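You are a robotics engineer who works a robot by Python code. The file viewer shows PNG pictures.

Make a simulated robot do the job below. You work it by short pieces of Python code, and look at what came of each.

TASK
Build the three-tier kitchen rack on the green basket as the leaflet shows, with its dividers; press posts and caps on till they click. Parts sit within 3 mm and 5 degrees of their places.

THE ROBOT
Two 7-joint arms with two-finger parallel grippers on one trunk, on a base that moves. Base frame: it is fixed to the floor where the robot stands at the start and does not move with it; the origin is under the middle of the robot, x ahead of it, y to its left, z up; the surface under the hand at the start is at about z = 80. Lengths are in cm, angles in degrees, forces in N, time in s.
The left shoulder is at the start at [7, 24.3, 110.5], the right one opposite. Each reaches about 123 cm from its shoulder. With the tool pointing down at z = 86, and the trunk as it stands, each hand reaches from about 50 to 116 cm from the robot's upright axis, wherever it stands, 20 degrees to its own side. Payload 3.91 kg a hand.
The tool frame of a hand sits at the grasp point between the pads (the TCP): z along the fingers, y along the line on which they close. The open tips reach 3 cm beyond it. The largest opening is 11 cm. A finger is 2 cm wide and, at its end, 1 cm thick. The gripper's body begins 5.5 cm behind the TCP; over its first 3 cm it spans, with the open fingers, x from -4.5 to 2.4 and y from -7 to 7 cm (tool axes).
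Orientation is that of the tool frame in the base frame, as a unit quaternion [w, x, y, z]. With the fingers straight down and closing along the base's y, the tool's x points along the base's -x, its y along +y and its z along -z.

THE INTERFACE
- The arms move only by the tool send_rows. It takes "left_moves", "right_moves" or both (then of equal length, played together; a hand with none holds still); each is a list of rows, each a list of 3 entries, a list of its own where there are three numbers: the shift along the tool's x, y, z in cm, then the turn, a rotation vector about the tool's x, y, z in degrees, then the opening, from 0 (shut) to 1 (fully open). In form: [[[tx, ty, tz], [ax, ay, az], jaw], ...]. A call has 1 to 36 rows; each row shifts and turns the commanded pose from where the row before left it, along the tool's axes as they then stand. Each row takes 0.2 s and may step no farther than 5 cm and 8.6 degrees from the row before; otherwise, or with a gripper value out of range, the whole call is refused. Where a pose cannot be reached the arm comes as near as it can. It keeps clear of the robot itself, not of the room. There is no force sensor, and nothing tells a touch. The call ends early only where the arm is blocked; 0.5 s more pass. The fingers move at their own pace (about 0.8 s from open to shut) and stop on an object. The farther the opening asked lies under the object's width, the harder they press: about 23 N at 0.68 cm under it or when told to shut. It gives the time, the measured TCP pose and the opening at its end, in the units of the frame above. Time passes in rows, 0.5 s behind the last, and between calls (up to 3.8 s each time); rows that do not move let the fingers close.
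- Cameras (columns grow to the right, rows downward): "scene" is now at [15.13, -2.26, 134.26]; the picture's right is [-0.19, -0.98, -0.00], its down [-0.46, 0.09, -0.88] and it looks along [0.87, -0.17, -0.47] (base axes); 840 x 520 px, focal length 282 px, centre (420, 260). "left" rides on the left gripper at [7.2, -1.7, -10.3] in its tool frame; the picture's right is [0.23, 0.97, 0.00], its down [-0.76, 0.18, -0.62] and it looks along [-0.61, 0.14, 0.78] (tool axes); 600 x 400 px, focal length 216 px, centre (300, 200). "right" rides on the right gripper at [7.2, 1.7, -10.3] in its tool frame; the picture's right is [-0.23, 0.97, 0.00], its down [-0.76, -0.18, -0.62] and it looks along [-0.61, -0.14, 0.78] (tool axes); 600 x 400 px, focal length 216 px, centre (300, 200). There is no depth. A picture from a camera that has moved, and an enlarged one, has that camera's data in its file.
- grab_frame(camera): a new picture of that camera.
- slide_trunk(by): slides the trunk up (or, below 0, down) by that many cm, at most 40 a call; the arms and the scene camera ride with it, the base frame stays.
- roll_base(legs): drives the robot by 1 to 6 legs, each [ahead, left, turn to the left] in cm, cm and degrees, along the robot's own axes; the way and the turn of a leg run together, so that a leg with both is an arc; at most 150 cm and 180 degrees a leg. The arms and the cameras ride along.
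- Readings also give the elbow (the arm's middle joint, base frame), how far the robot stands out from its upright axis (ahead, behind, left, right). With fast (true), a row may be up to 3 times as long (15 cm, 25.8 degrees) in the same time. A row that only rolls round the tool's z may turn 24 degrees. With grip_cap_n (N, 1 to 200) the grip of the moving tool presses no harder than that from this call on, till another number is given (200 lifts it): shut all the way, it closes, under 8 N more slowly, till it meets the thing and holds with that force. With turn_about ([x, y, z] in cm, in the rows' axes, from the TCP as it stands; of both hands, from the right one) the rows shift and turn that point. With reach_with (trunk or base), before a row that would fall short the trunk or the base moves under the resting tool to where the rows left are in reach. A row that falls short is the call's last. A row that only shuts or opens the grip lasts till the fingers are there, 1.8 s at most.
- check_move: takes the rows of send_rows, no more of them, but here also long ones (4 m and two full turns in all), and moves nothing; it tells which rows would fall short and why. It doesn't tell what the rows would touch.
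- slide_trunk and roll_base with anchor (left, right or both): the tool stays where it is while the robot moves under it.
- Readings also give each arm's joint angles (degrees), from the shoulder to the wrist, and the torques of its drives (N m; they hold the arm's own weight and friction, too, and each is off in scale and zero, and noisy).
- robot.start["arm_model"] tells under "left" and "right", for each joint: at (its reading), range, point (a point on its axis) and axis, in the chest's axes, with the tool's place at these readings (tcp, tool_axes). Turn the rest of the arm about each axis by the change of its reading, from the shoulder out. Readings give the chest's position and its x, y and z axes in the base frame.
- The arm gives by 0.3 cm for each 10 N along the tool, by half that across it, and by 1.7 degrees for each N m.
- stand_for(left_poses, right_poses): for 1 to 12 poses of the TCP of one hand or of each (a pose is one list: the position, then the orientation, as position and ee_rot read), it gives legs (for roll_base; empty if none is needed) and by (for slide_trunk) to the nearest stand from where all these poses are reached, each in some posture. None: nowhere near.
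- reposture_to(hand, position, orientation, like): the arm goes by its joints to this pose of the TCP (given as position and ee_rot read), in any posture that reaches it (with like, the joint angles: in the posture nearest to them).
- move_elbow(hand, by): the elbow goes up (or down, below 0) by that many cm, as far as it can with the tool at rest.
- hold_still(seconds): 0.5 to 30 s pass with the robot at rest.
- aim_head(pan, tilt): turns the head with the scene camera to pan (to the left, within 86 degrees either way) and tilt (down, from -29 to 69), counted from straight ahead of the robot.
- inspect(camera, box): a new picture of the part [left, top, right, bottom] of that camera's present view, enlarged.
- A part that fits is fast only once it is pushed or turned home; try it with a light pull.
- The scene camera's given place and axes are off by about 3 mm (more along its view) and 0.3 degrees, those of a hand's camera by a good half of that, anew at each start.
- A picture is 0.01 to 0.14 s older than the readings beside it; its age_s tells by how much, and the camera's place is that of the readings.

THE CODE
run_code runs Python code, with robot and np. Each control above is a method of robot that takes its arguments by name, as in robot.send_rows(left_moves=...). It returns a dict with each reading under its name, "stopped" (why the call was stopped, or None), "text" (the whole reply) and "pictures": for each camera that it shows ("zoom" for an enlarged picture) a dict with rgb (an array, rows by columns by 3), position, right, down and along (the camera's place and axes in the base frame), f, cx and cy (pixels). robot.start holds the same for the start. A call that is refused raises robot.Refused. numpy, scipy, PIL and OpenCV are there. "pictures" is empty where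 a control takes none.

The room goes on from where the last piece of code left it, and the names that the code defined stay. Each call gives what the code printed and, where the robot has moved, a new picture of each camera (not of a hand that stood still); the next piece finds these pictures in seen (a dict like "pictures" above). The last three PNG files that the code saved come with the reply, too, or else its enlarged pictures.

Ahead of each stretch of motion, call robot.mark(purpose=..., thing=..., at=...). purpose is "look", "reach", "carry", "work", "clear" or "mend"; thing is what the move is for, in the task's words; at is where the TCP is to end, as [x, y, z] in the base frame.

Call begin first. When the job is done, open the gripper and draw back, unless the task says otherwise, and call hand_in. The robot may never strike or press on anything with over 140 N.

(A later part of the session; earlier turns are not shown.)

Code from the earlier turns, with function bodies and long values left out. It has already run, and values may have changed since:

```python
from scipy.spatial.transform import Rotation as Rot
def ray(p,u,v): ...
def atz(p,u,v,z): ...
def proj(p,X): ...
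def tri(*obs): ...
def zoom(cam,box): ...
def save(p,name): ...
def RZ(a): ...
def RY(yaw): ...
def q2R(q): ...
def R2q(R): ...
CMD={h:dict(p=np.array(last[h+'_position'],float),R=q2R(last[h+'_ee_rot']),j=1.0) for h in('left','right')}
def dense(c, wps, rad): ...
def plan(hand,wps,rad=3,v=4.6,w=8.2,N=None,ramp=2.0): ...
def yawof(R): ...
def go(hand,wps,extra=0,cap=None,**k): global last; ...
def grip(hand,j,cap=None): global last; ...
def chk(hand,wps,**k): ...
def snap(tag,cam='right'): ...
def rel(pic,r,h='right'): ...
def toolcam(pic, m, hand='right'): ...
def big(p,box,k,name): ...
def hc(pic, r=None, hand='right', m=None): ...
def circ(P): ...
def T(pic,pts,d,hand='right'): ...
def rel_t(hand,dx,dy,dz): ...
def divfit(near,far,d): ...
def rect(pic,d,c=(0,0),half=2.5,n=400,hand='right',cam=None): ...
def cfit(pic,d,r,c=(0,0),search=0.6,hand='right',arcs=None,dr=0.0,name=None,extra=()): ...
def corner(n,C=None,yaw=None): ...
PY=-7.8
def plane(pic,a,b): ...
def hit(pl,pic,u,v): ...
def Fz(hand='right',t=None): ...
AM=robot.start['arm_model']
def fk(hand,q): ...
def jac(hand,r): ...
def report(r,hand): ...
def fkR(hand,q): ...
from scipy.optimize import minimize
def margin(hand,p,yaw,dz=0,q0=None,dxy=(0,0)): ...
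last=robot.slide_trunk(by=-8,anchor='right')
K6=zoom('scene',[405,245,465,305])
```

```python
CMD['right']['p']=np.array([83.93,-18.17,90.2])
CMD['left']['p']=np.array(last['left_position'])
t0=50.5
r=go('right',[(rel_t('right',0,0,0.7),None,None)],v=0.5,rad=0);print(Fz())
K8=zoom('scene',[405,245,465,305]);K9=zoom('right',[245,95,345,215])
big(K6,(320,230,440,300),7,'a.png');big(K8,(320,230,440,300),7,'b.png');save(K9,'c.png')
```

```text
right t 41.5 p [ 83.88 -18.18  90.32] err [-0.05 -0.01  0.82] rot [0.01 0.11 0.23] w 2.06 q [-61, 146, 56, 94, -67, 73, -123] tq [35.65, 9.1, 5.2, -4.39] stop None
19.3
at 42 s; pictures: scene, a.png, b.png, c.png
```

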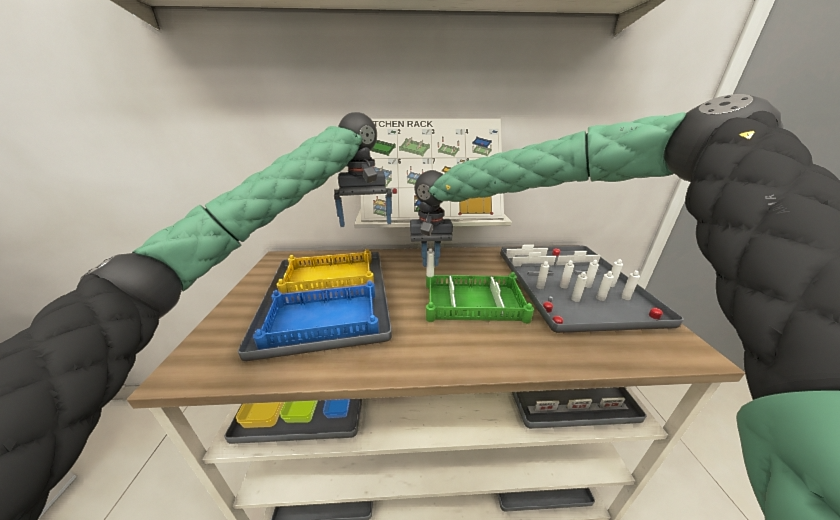

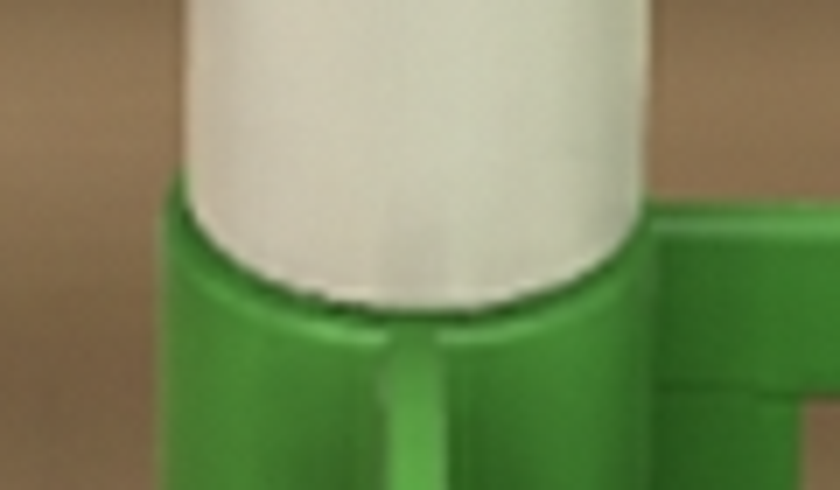

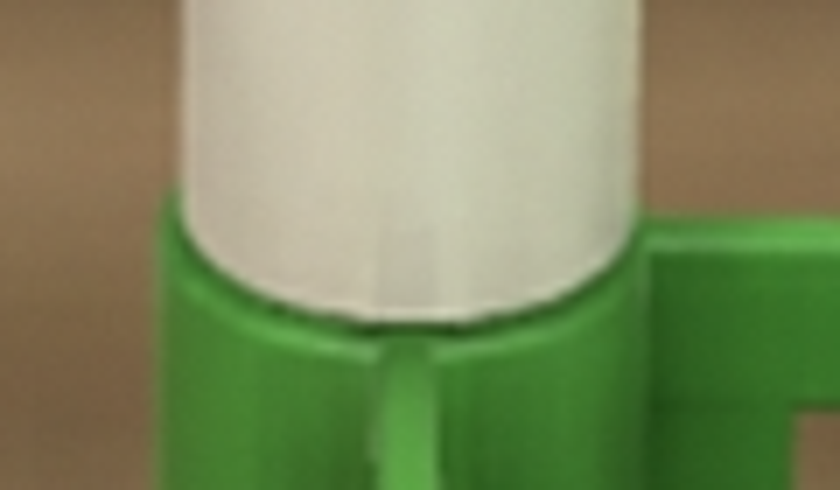

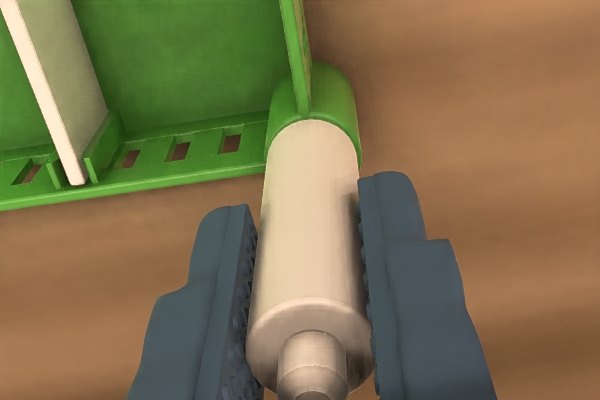

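```python
p=CMD['right']['p']
r=go('right',[((p[0],p[1],90.7),None,None)],v=0.7,rad=0);print(Fz())
K10=zoom('scene',[405,245,465,305]);K11=zoom('right',[245,95,345,215])
big(K10,(320,230,440,300),7,'a.png');save(K10,'b.png');save(K11,'c.png')
```

```text
right t 42.9 p [ 84.04 -18.16  90.65] err [ 0.11  0.01 -0.05] rot [0.24 0.1  0.23] w 2.06 q [-61, 146, 56, 94, -67, 73, -123] tq [50.1, 7.1, 11.43, -5.95] stop None
0.5
at 43 s; pictures: scene, right, a.png, b.png, c.png
```

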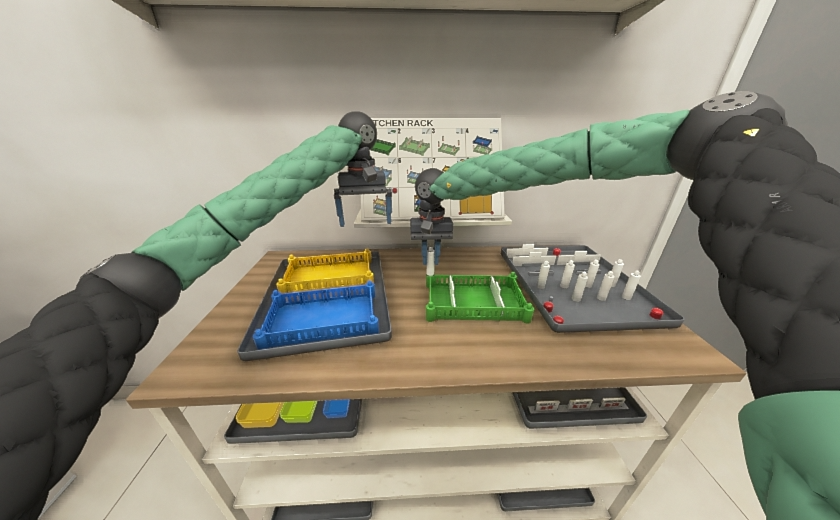

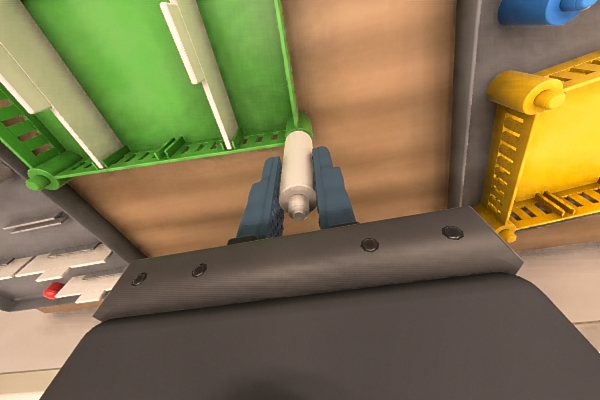

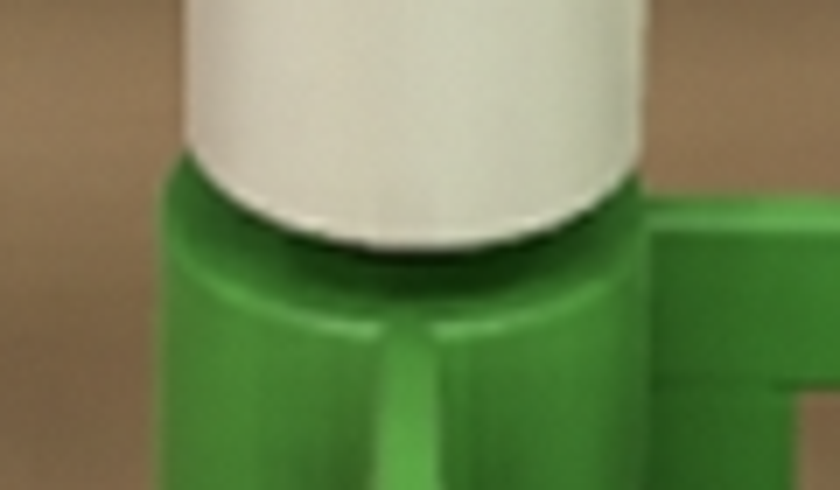

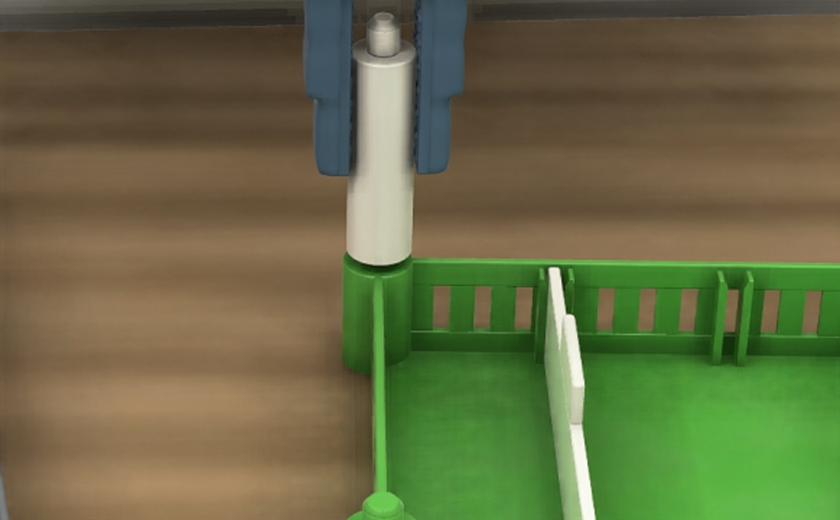

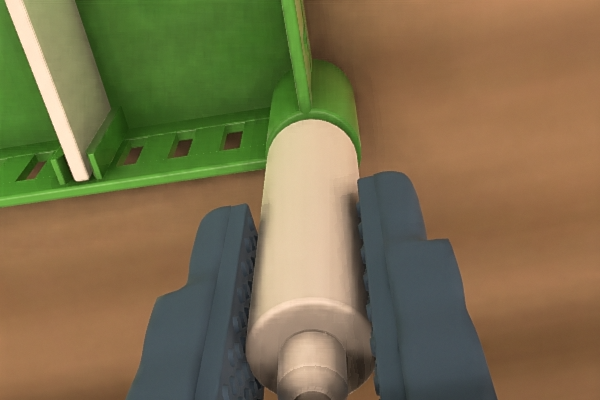

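```python
p=CMD['right']['p'].copy()
robot.mark(purpose='work',thing='post',at=[p[0],p[1],90.2])
r=go('right',[((p[0],p[1],91.8),None,None)],v=1.0,rad=0)
r=go('right',[((p[0],p[1],88.85),None,None)],v=0.7,rad=0);print(Fz())
K12=zoom('scene',[405,245,465,305]);K13=zoom('right',[245,95,345,215])
big(K12,(320,230,440,300),7,'a.png');save(K12,'b.png');save(K13,'c.png')
```

```text
right t 43.8 p [ 83.79 -18.18  91.86] err [-0.14 -0.01  0.06] rot [0.24 0.1  0.23] w 2.06 q [-60, 146, 56, 94, -66, 74, -123] tq [47.97, 7.32, 12.07, -6.93] stop None
right t 45.5 p [ 83.88 -18.18  90.31] err [-0.05 -0.01  1.46] rot [0.12 0.11 0.23] w 2.11 q [-61, 146, 56, 94, -67, 73, -123] tq [25.77, 10.18, -1.72, -3.49] stop None
32.2
at 46 s; pictures: scene, right, a.png, b.png, c.png
```

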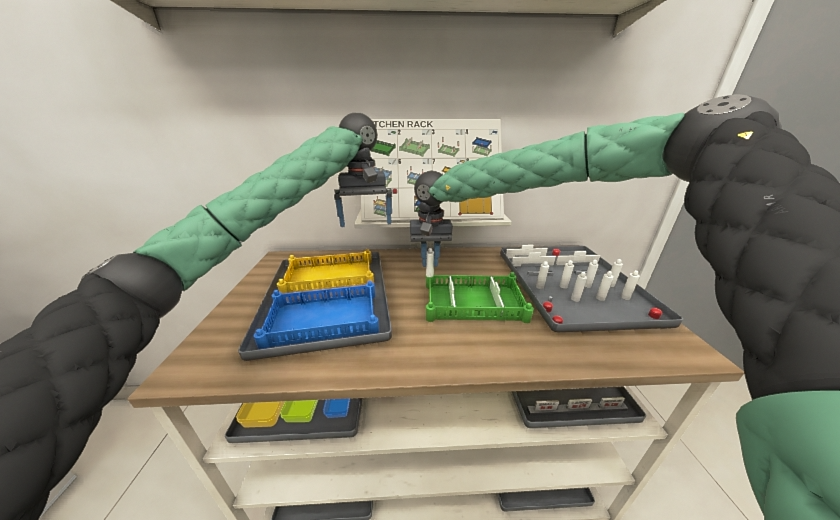

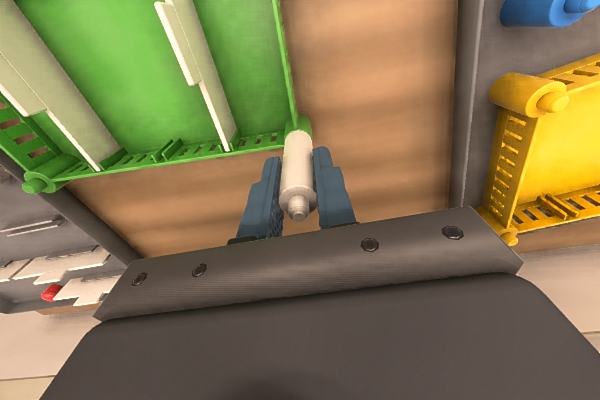

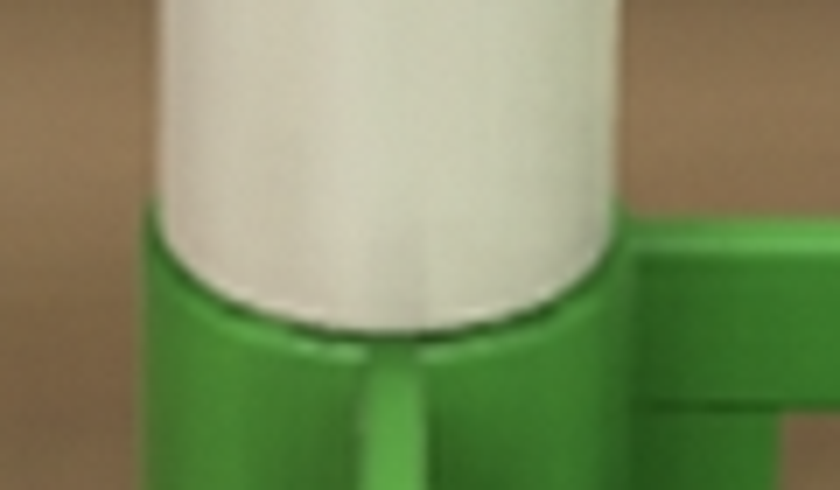

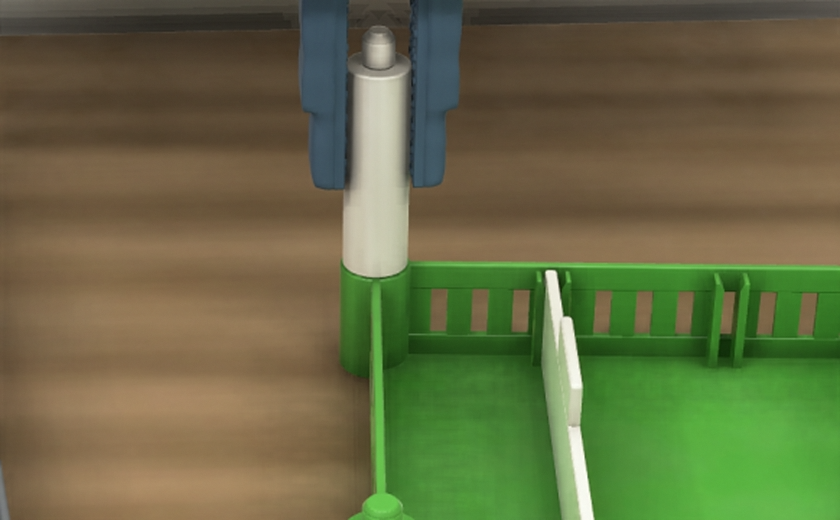

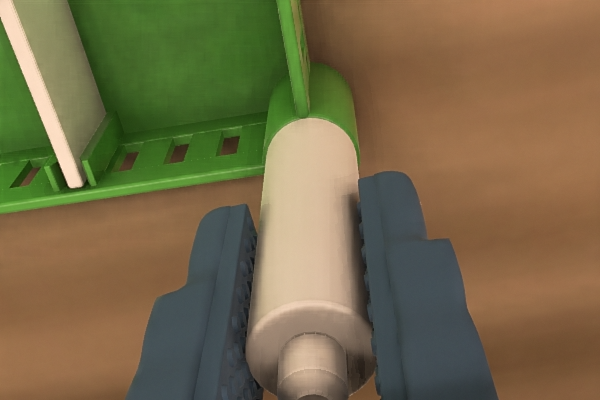

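```python
r=go('right',[((p[0],p[1],90.65),None,None)],v=0.8,rad=0);print(Fz())
K10=zoom('scene',[405,245,465,305]);K11=zoom('right',[245,95,345,215])
big(K10,(320,230,440,300),7,'a.png');save(K10,'b.png');save(K11,'c.png')
```

```text
right t 46.9 p [ 83.99 -18.21  90.69] err [ 0.06 -0.04  0.04] rot [0.24 0.1  0.23] w 2.09 q [-60, 146, 56, 94, -66, 73, -123] tq [47.76, 7.51, 12.46, -5.42] stop None
3.6
at 47 s; pictures: scene, right, a.png, b.png, c.png
```

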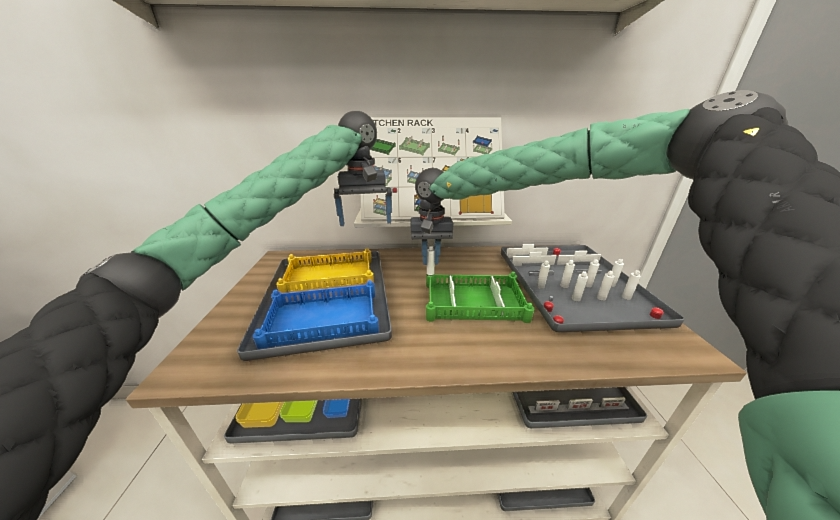

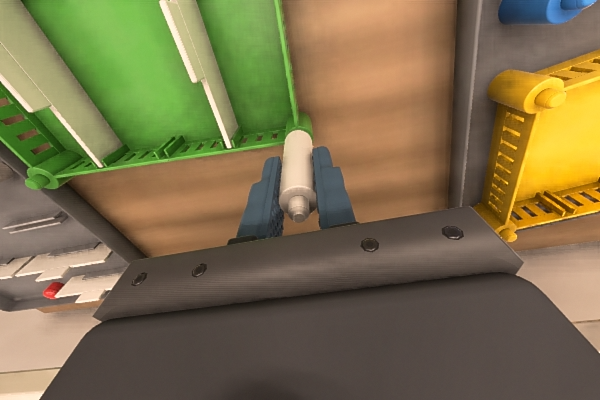

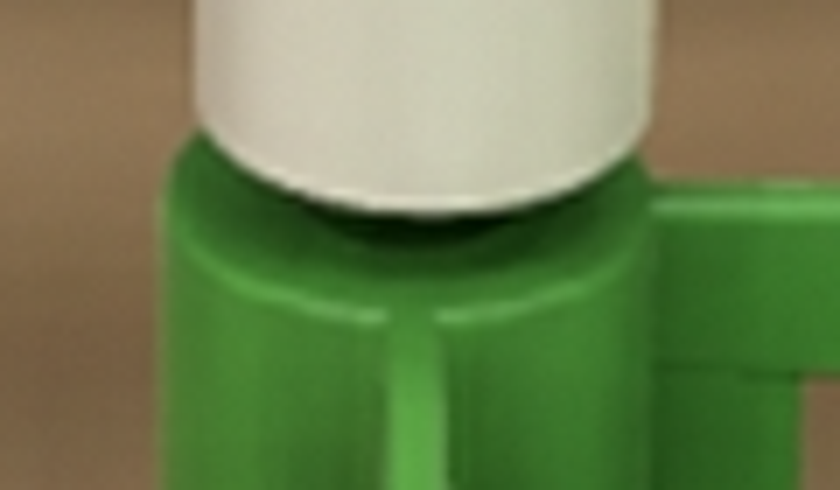

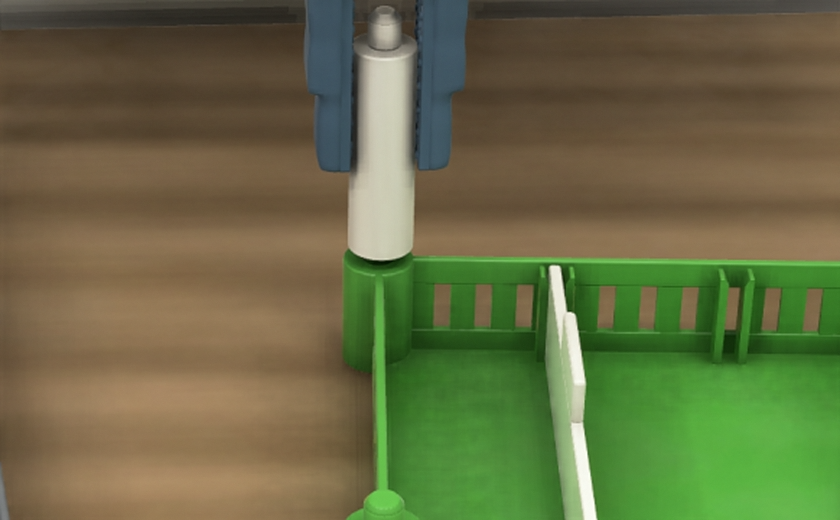

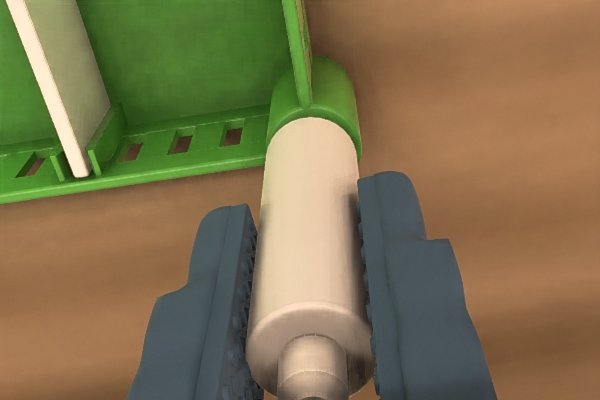

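```python
t0=49
r=go('right',[((p[0],p[1],92.0),None,None)],v=1.0,rad=0)
r=go('right',[((p[0]-0.03,p[1]+0.03,88.15),None,None)],v=0.7,rad=0,extra=1);print(Fz())
K12=zoom('scene',[405,245,465,305]);K13=zoom('right',[245,95,345,215])
big(K12,(320,230,440,300),7,'a.png');save(K12,'b.png');save(K13,'c.png')
```

```text
right t 48.1 p [ 83.95 -18.12  91.95] err [ 0.02  0.05 -0.05] rot [0.24 0.1  0.23] w 2.09 q [-60, 146, 56, 94, -66, 74, -124] tq [48.38, 7.75, 12.33, -7.56] stop None
right t 50.2 p [ 83.9  -18.07  89.56] err [0.   0.07 1.41] rot [-0.02 -0.34  0.  ] w 2.12 q [-61, 146, 56, 94, -67, 72, -123] tq [24.71, 8.38, -0.1, -0.27] stop None
31.6
at 50 s; pictures: scene, right, a.png, b.png, c.png
```

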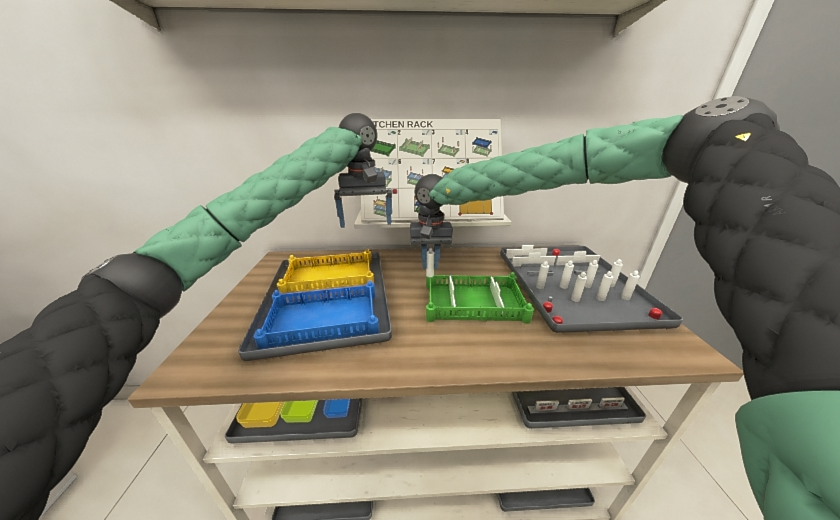

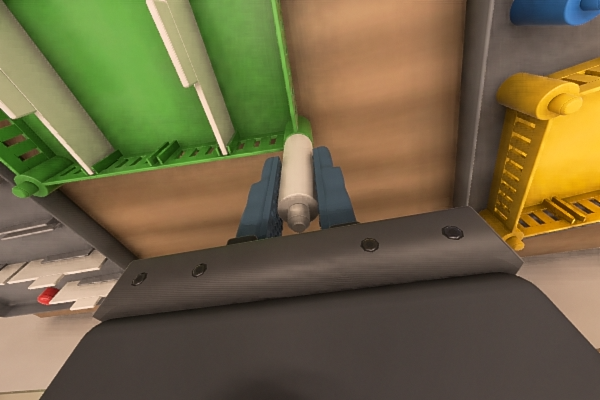

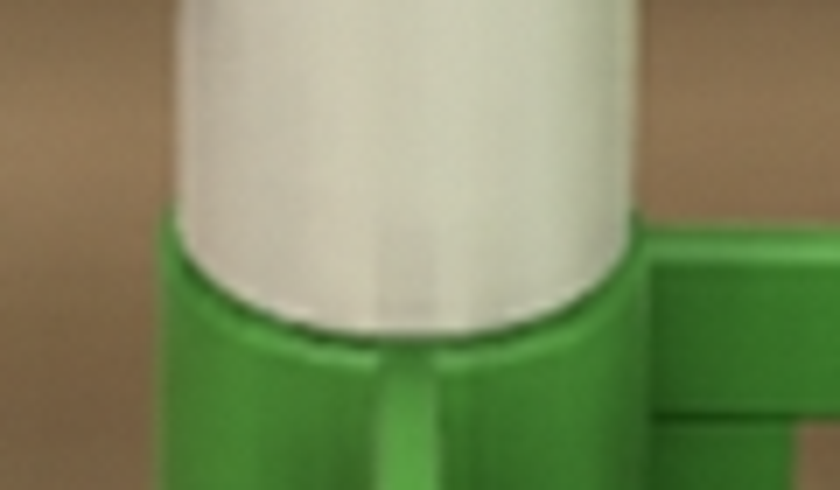

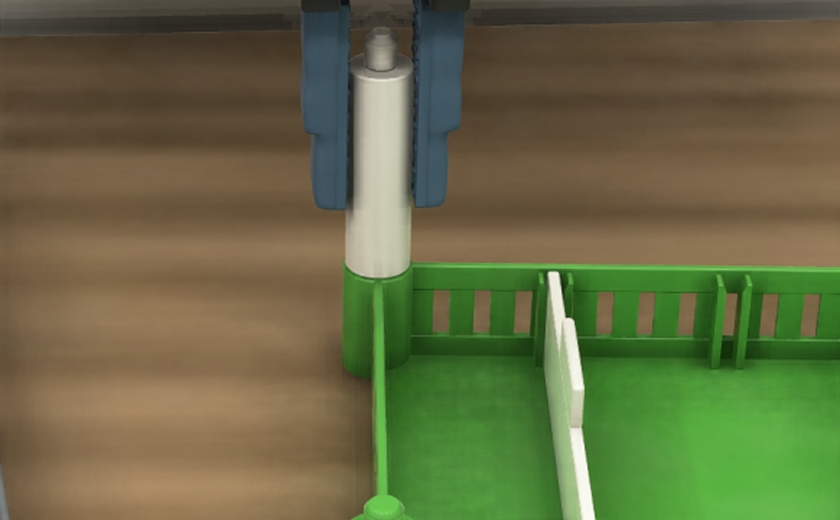

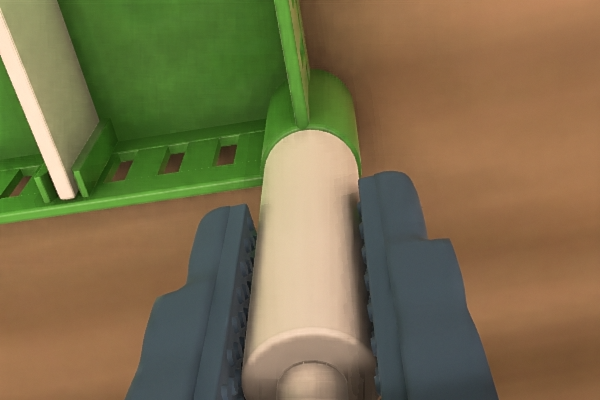

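```python
p=CMD['right']['p'].copy()
r=go('right',[((p[0],p[1],89.68),None,None)],v=0.5,rad=0);print(Fz())
K14=zoom('scene',[405,245,465,305]);K15=zoom('right',[245,95,345,215])
big(K14,(320,230,440,300),7,'a.png');save(K14,'b.png');save(K15,'c.png')
```

```text
right t 51.6 p [ 83.8  -18.22  89.65] err [-0.1  -0.08 -0.03] rot [0.24 0.1  0.23] w 2.1 q [-61, 146, 55, 95, -67, 72, -123] tq [49.75, 7.35, 11.02, -6.79] stop None
-1.0
at 52 s; pictures: scene, a.png, b.png, c.png
```

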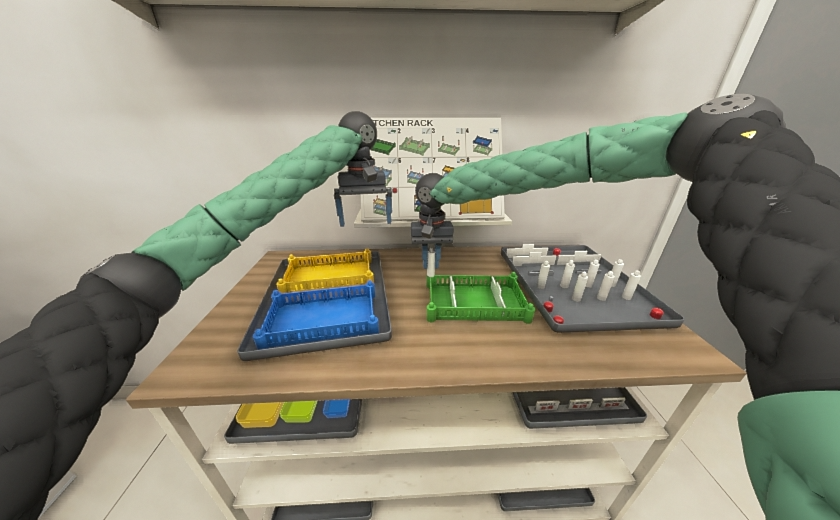

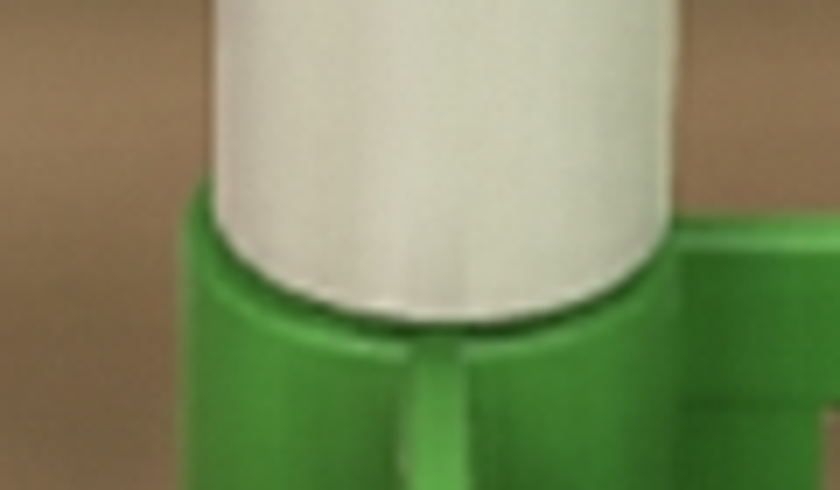

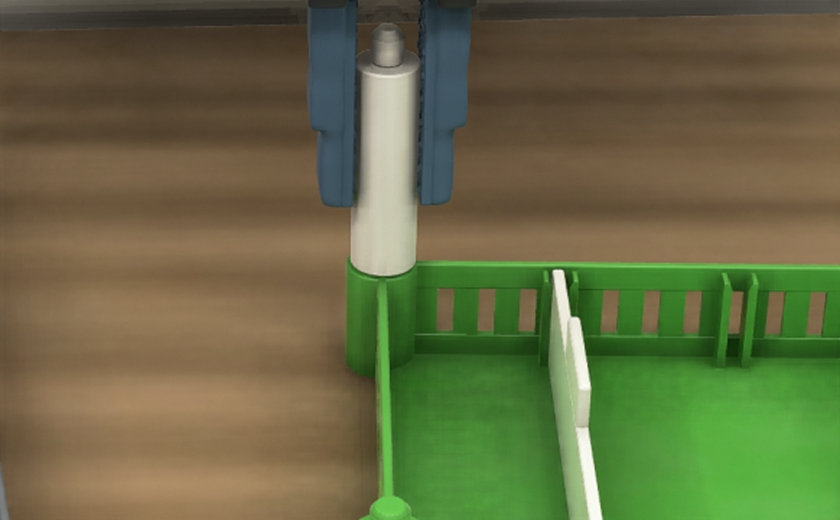

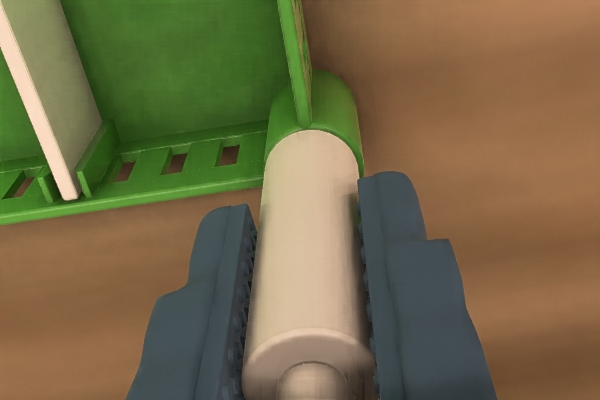

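```python
chk('right',[((p[0],p[1],84.8),None,None)],v=0.7,rad=0)
print(margin('right',(p[0],p[1],84.8),PY),margin('right',(p[0],p[1],92),PY))
print('shoulder',cfit(K15,-1.8,1.1,arcs=[(-80,80)],search=.4)[:2],'bottom',cfit(K15,5.65,1.1,arcs=[(-80,80)],search=.4)[:2])
```

```text
9 every row is in reach
(np.float64(0.9), [-65, 146, 55, 93, -69, 69, -123], 0.0) (np.float64(2.5), [-63, 144, 60, 93, -69, 76, -123], 0.0)
shoulder (array([0.01, 0.  ]), np.float64(1.1)) bottom (array([ 0.09, -0.02]), np.float64(1.1))
at 52 s; pictures: scene
```

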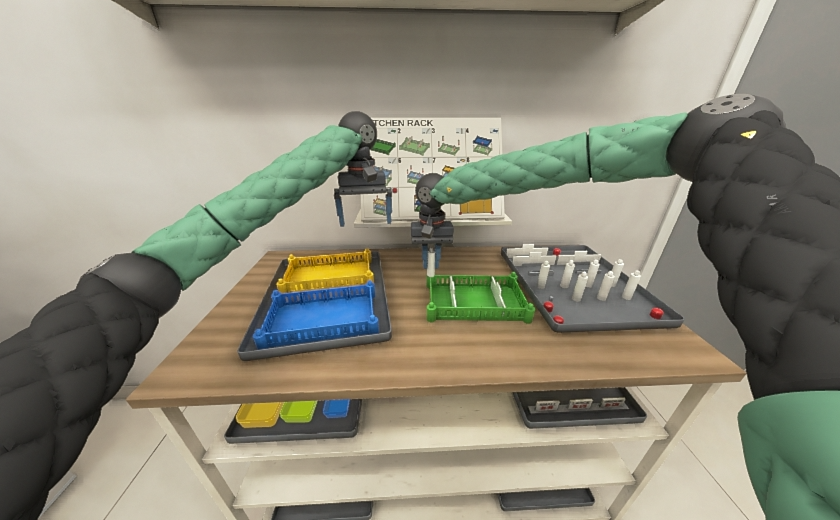

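```python
robot.mark(purpose='work',thing='post',at=[p[0],p[1],87.2])
r=grip('right',0.235)
r=go('right',[((p[0],p[1],85.1),None,None)],v=0.8,rad=0);print(Fz())
K14=zoom('scene',[405,235,465,305]);K15=zoom('right',[245,95,345,215])
big(K14,(320,230,440,330),5,'a.png');save(K14,'b.png');save(K15,'c.png')
```

```text
right t 52.5 p [ 83.85 -18.24  89.67] err [-0.05 -0.1  -0.01] rot [ 0.23 -0.02  0.12] w 2.6 q [-61, 146, 55, 94, -67, 72, -123] tq [48.94, 7.34, 11.57, -6.81] stop None
right t 54.4 p [ 83.9  -18.25  87.31] err [ 0.   -0.11  2.21] rot [ 0.31 -0.48  0.12] w 2.61 q [-63, 146, 55, 94, -68, 70, -123] tq [13.39, 8.05, -8.0, 1.89] stop None
46.3
at 54 s; pictures: scene, right, a.png, b.png, c.png
```

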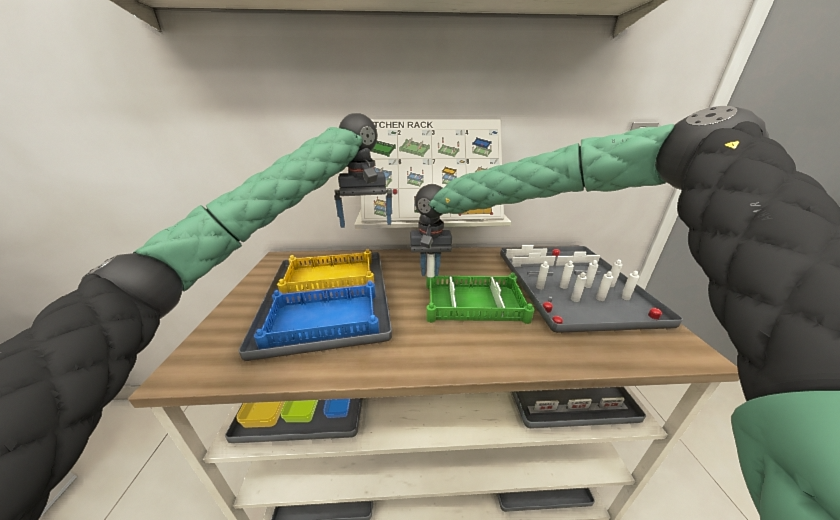

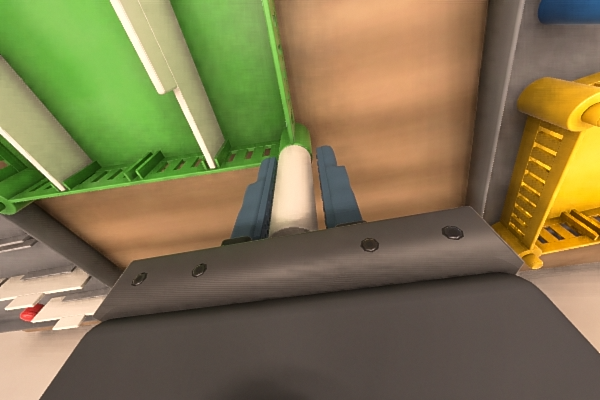

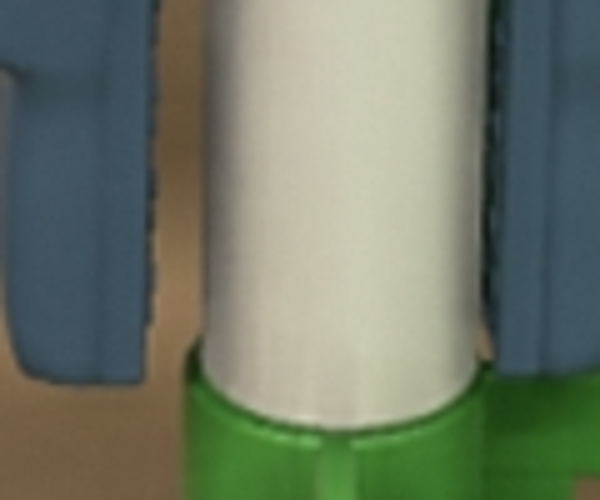

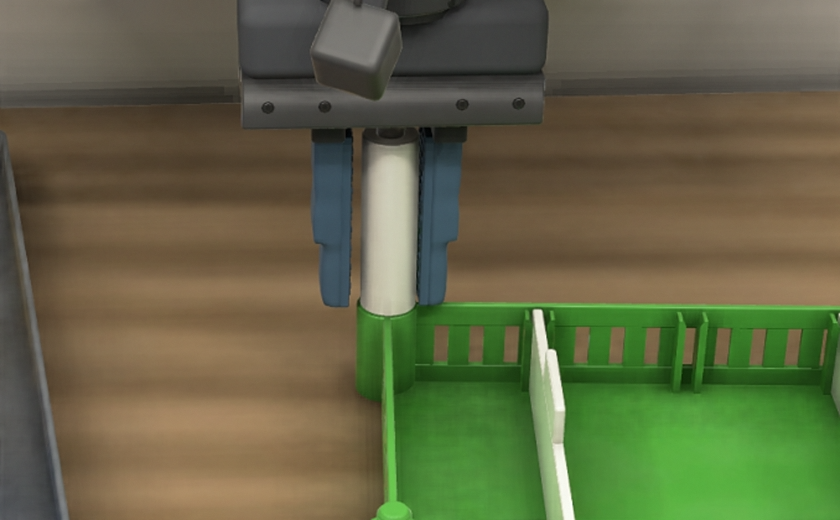

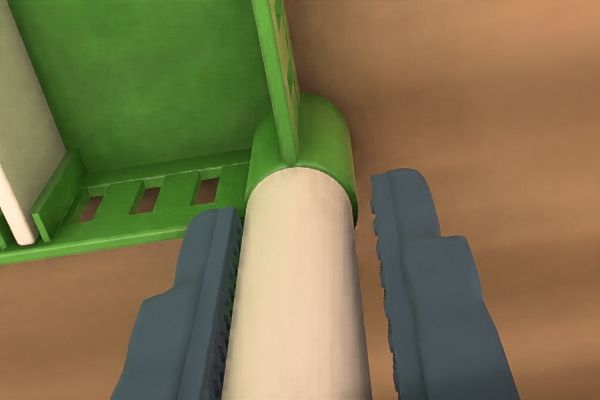

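```python
r=go('right',[((p[0],p[1]-0.08,87.3),None,None)],v=1.0,rad=0);print(Fz())
r=grip('right',0)
K16=zoom('scene',[405,235,465,305])
r=go('right',[((p[0],p[1]-0.08,87.7),None,None)],v=0.6,rad=0);print(Fz())
K14=zoom('scene',[405,235,465,305]);K15=zoom('right',[245,95,345,215])
save(K16,'a.png');save(K14,'b.png');save(K15,'c.png')
```

```text
right t 55.9 p [ 83.81 -18.2   87.41] err [-0.09  0.02  0.11] rot [ 0.23 -0.02  0.12] w 2.57 q [-62, 146, 55, 95, -68, 71, -122] tq [50.71, 7.37, 11.07, -6.37] stop None
-2.2
right t 56.4 p [ 83.91 -18.26  87.27] err [ 0.01 -0.04 -0.03] rot [0.35 0.09 0.12] w 2.15 q [-62, 146, 55, 95, -68, 71, -123] tq [50.19, 7.34, 11.07, -6.78] stop None
right t 57.3 p [ 83.82 -18.31  87.78] err [-0.08 -0.09  0.08] rot [ 0.34 -0.02  0.23] w 2.15 q [-62, 146, 55, 95, -68, 71, -123] tq [50.86, 7.98, 11.56, -6.31] stop None
-2.4
at 57 s; pictures: scene, right, a.png, b.png, c.png
```

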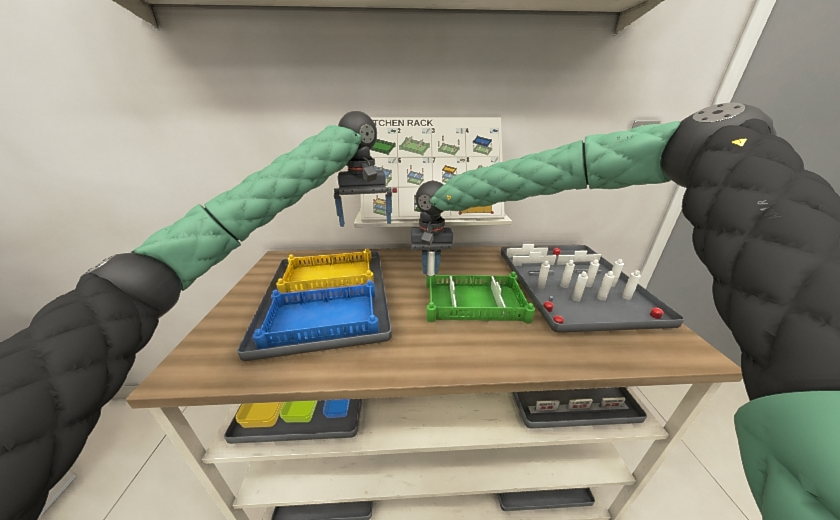

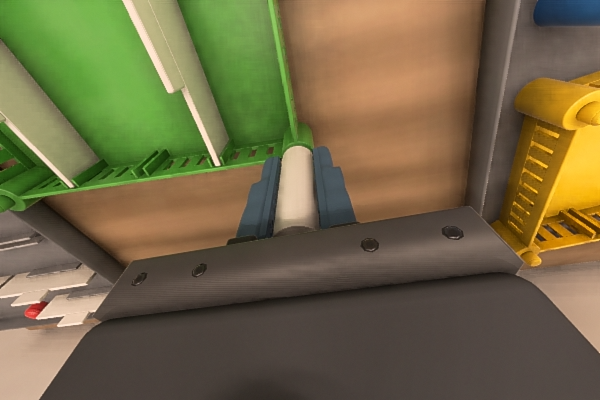

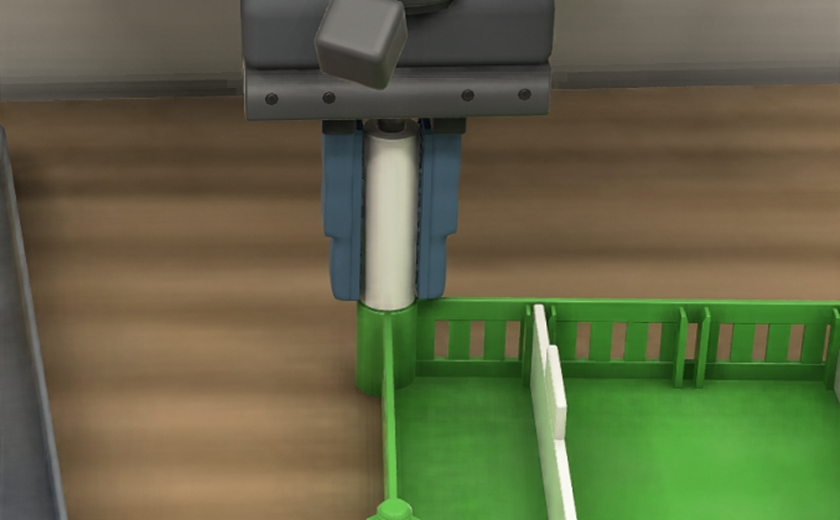

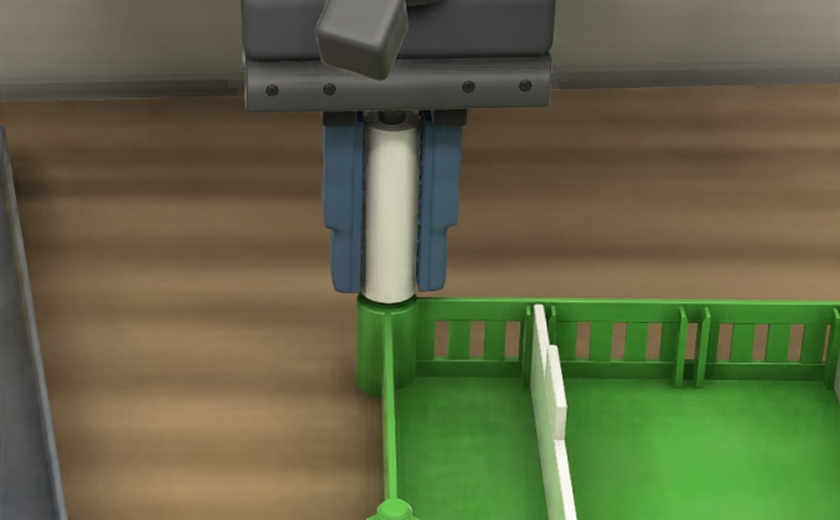

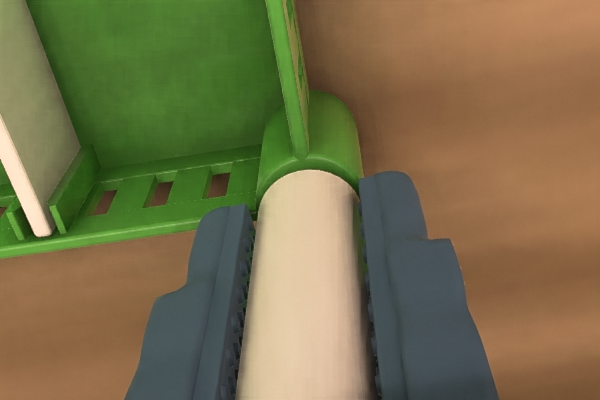

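```python
p=CMD['right']['p'].copy()
chk('right',[((p[0],p[1],89.0),None,None),((p[0],p[1],83.6),None,None)],v=0.8,rad=0)
Z1=zoom('scene',[415,125,475,165]);Z2=zoom('scene',[380,160,440,200]);Z3=zoom('scene',[520,245,650,325])
```

```text
11 every row is in reach
at 57 s; pictures: scene, 159_zoom.png, 160_zoom.png, 161_zoom.png
```

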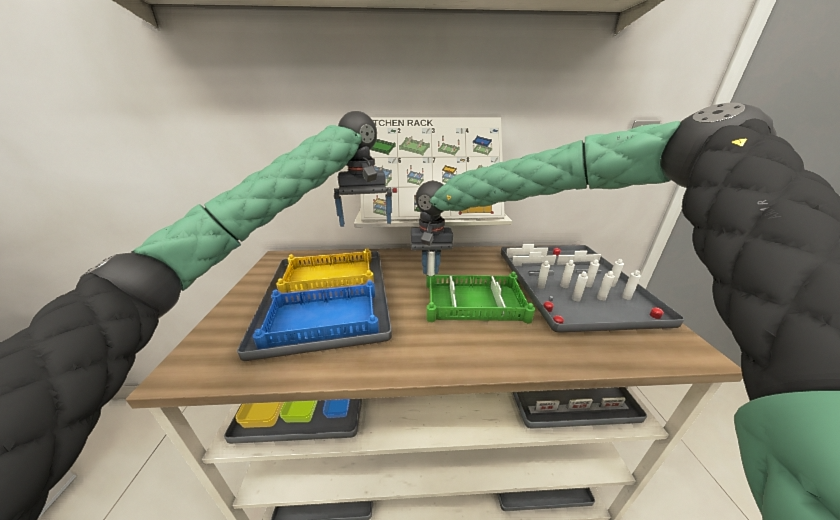

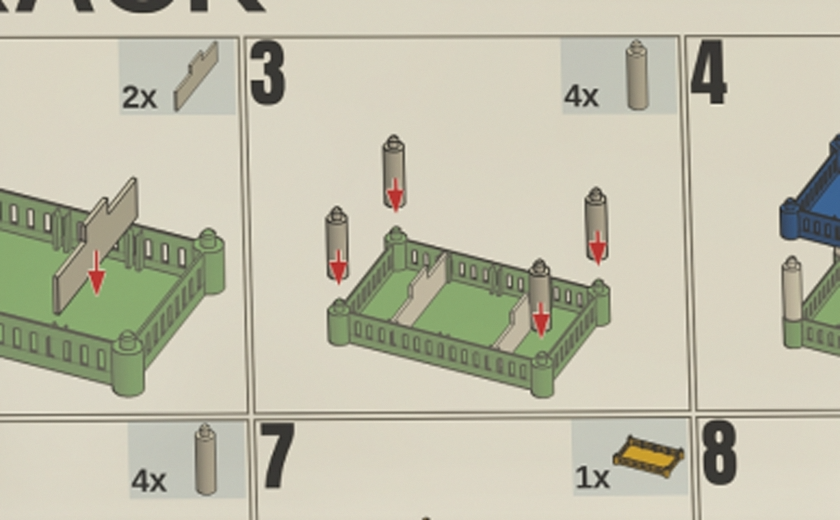

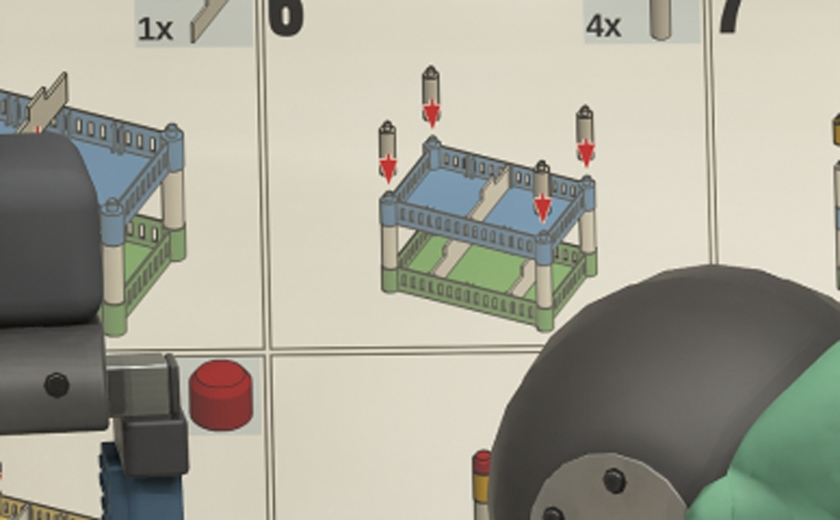

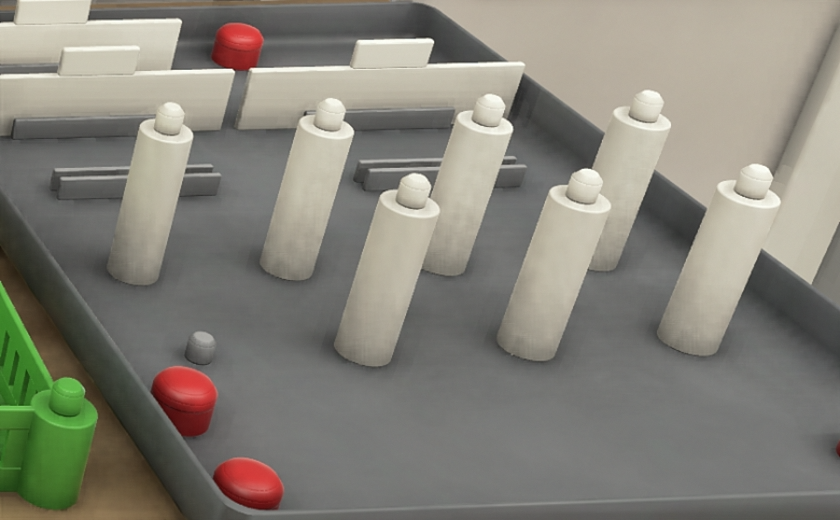

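```python
robot.mark(purpose='work',thing='post',at=[p[0],p[1],87.2])
r=go('right',[((p[0],p[1],90.3),None,None)],v=1.5,rad=0)
K17=zoom('right',[245,95,345,215]);K18=zoom('scene',[405,235,465,305])
print('post bottom',cfit(K17,3.3,1.1,arcs=[(-60,60)],search=.4,name='a.png')[:2])
print('boss',cfit(K17,6.3,1.2,arcs=[(-95,95)],search=.4,name='b.png')[:2]);save(K18,'c.png')
```

```text
right t 58.4 p [ 83.75 -18.32  90.26] err [-0.15 -0.1  -0.04] rot [ 0.34 -0.14  0.12] w 2.15 q [-60, 146, 56, 94, -67, 72, -123] tq [49.22, 8.32, 13.5, -7.28] stop None
post bottom (array([0.19, 0.  ]), np.float64(1.1))
boss (array([0.19, 0.06]), np.float64(1.2))
at 58 s; pictures: scene, right, a.png, b.png, c.png
```

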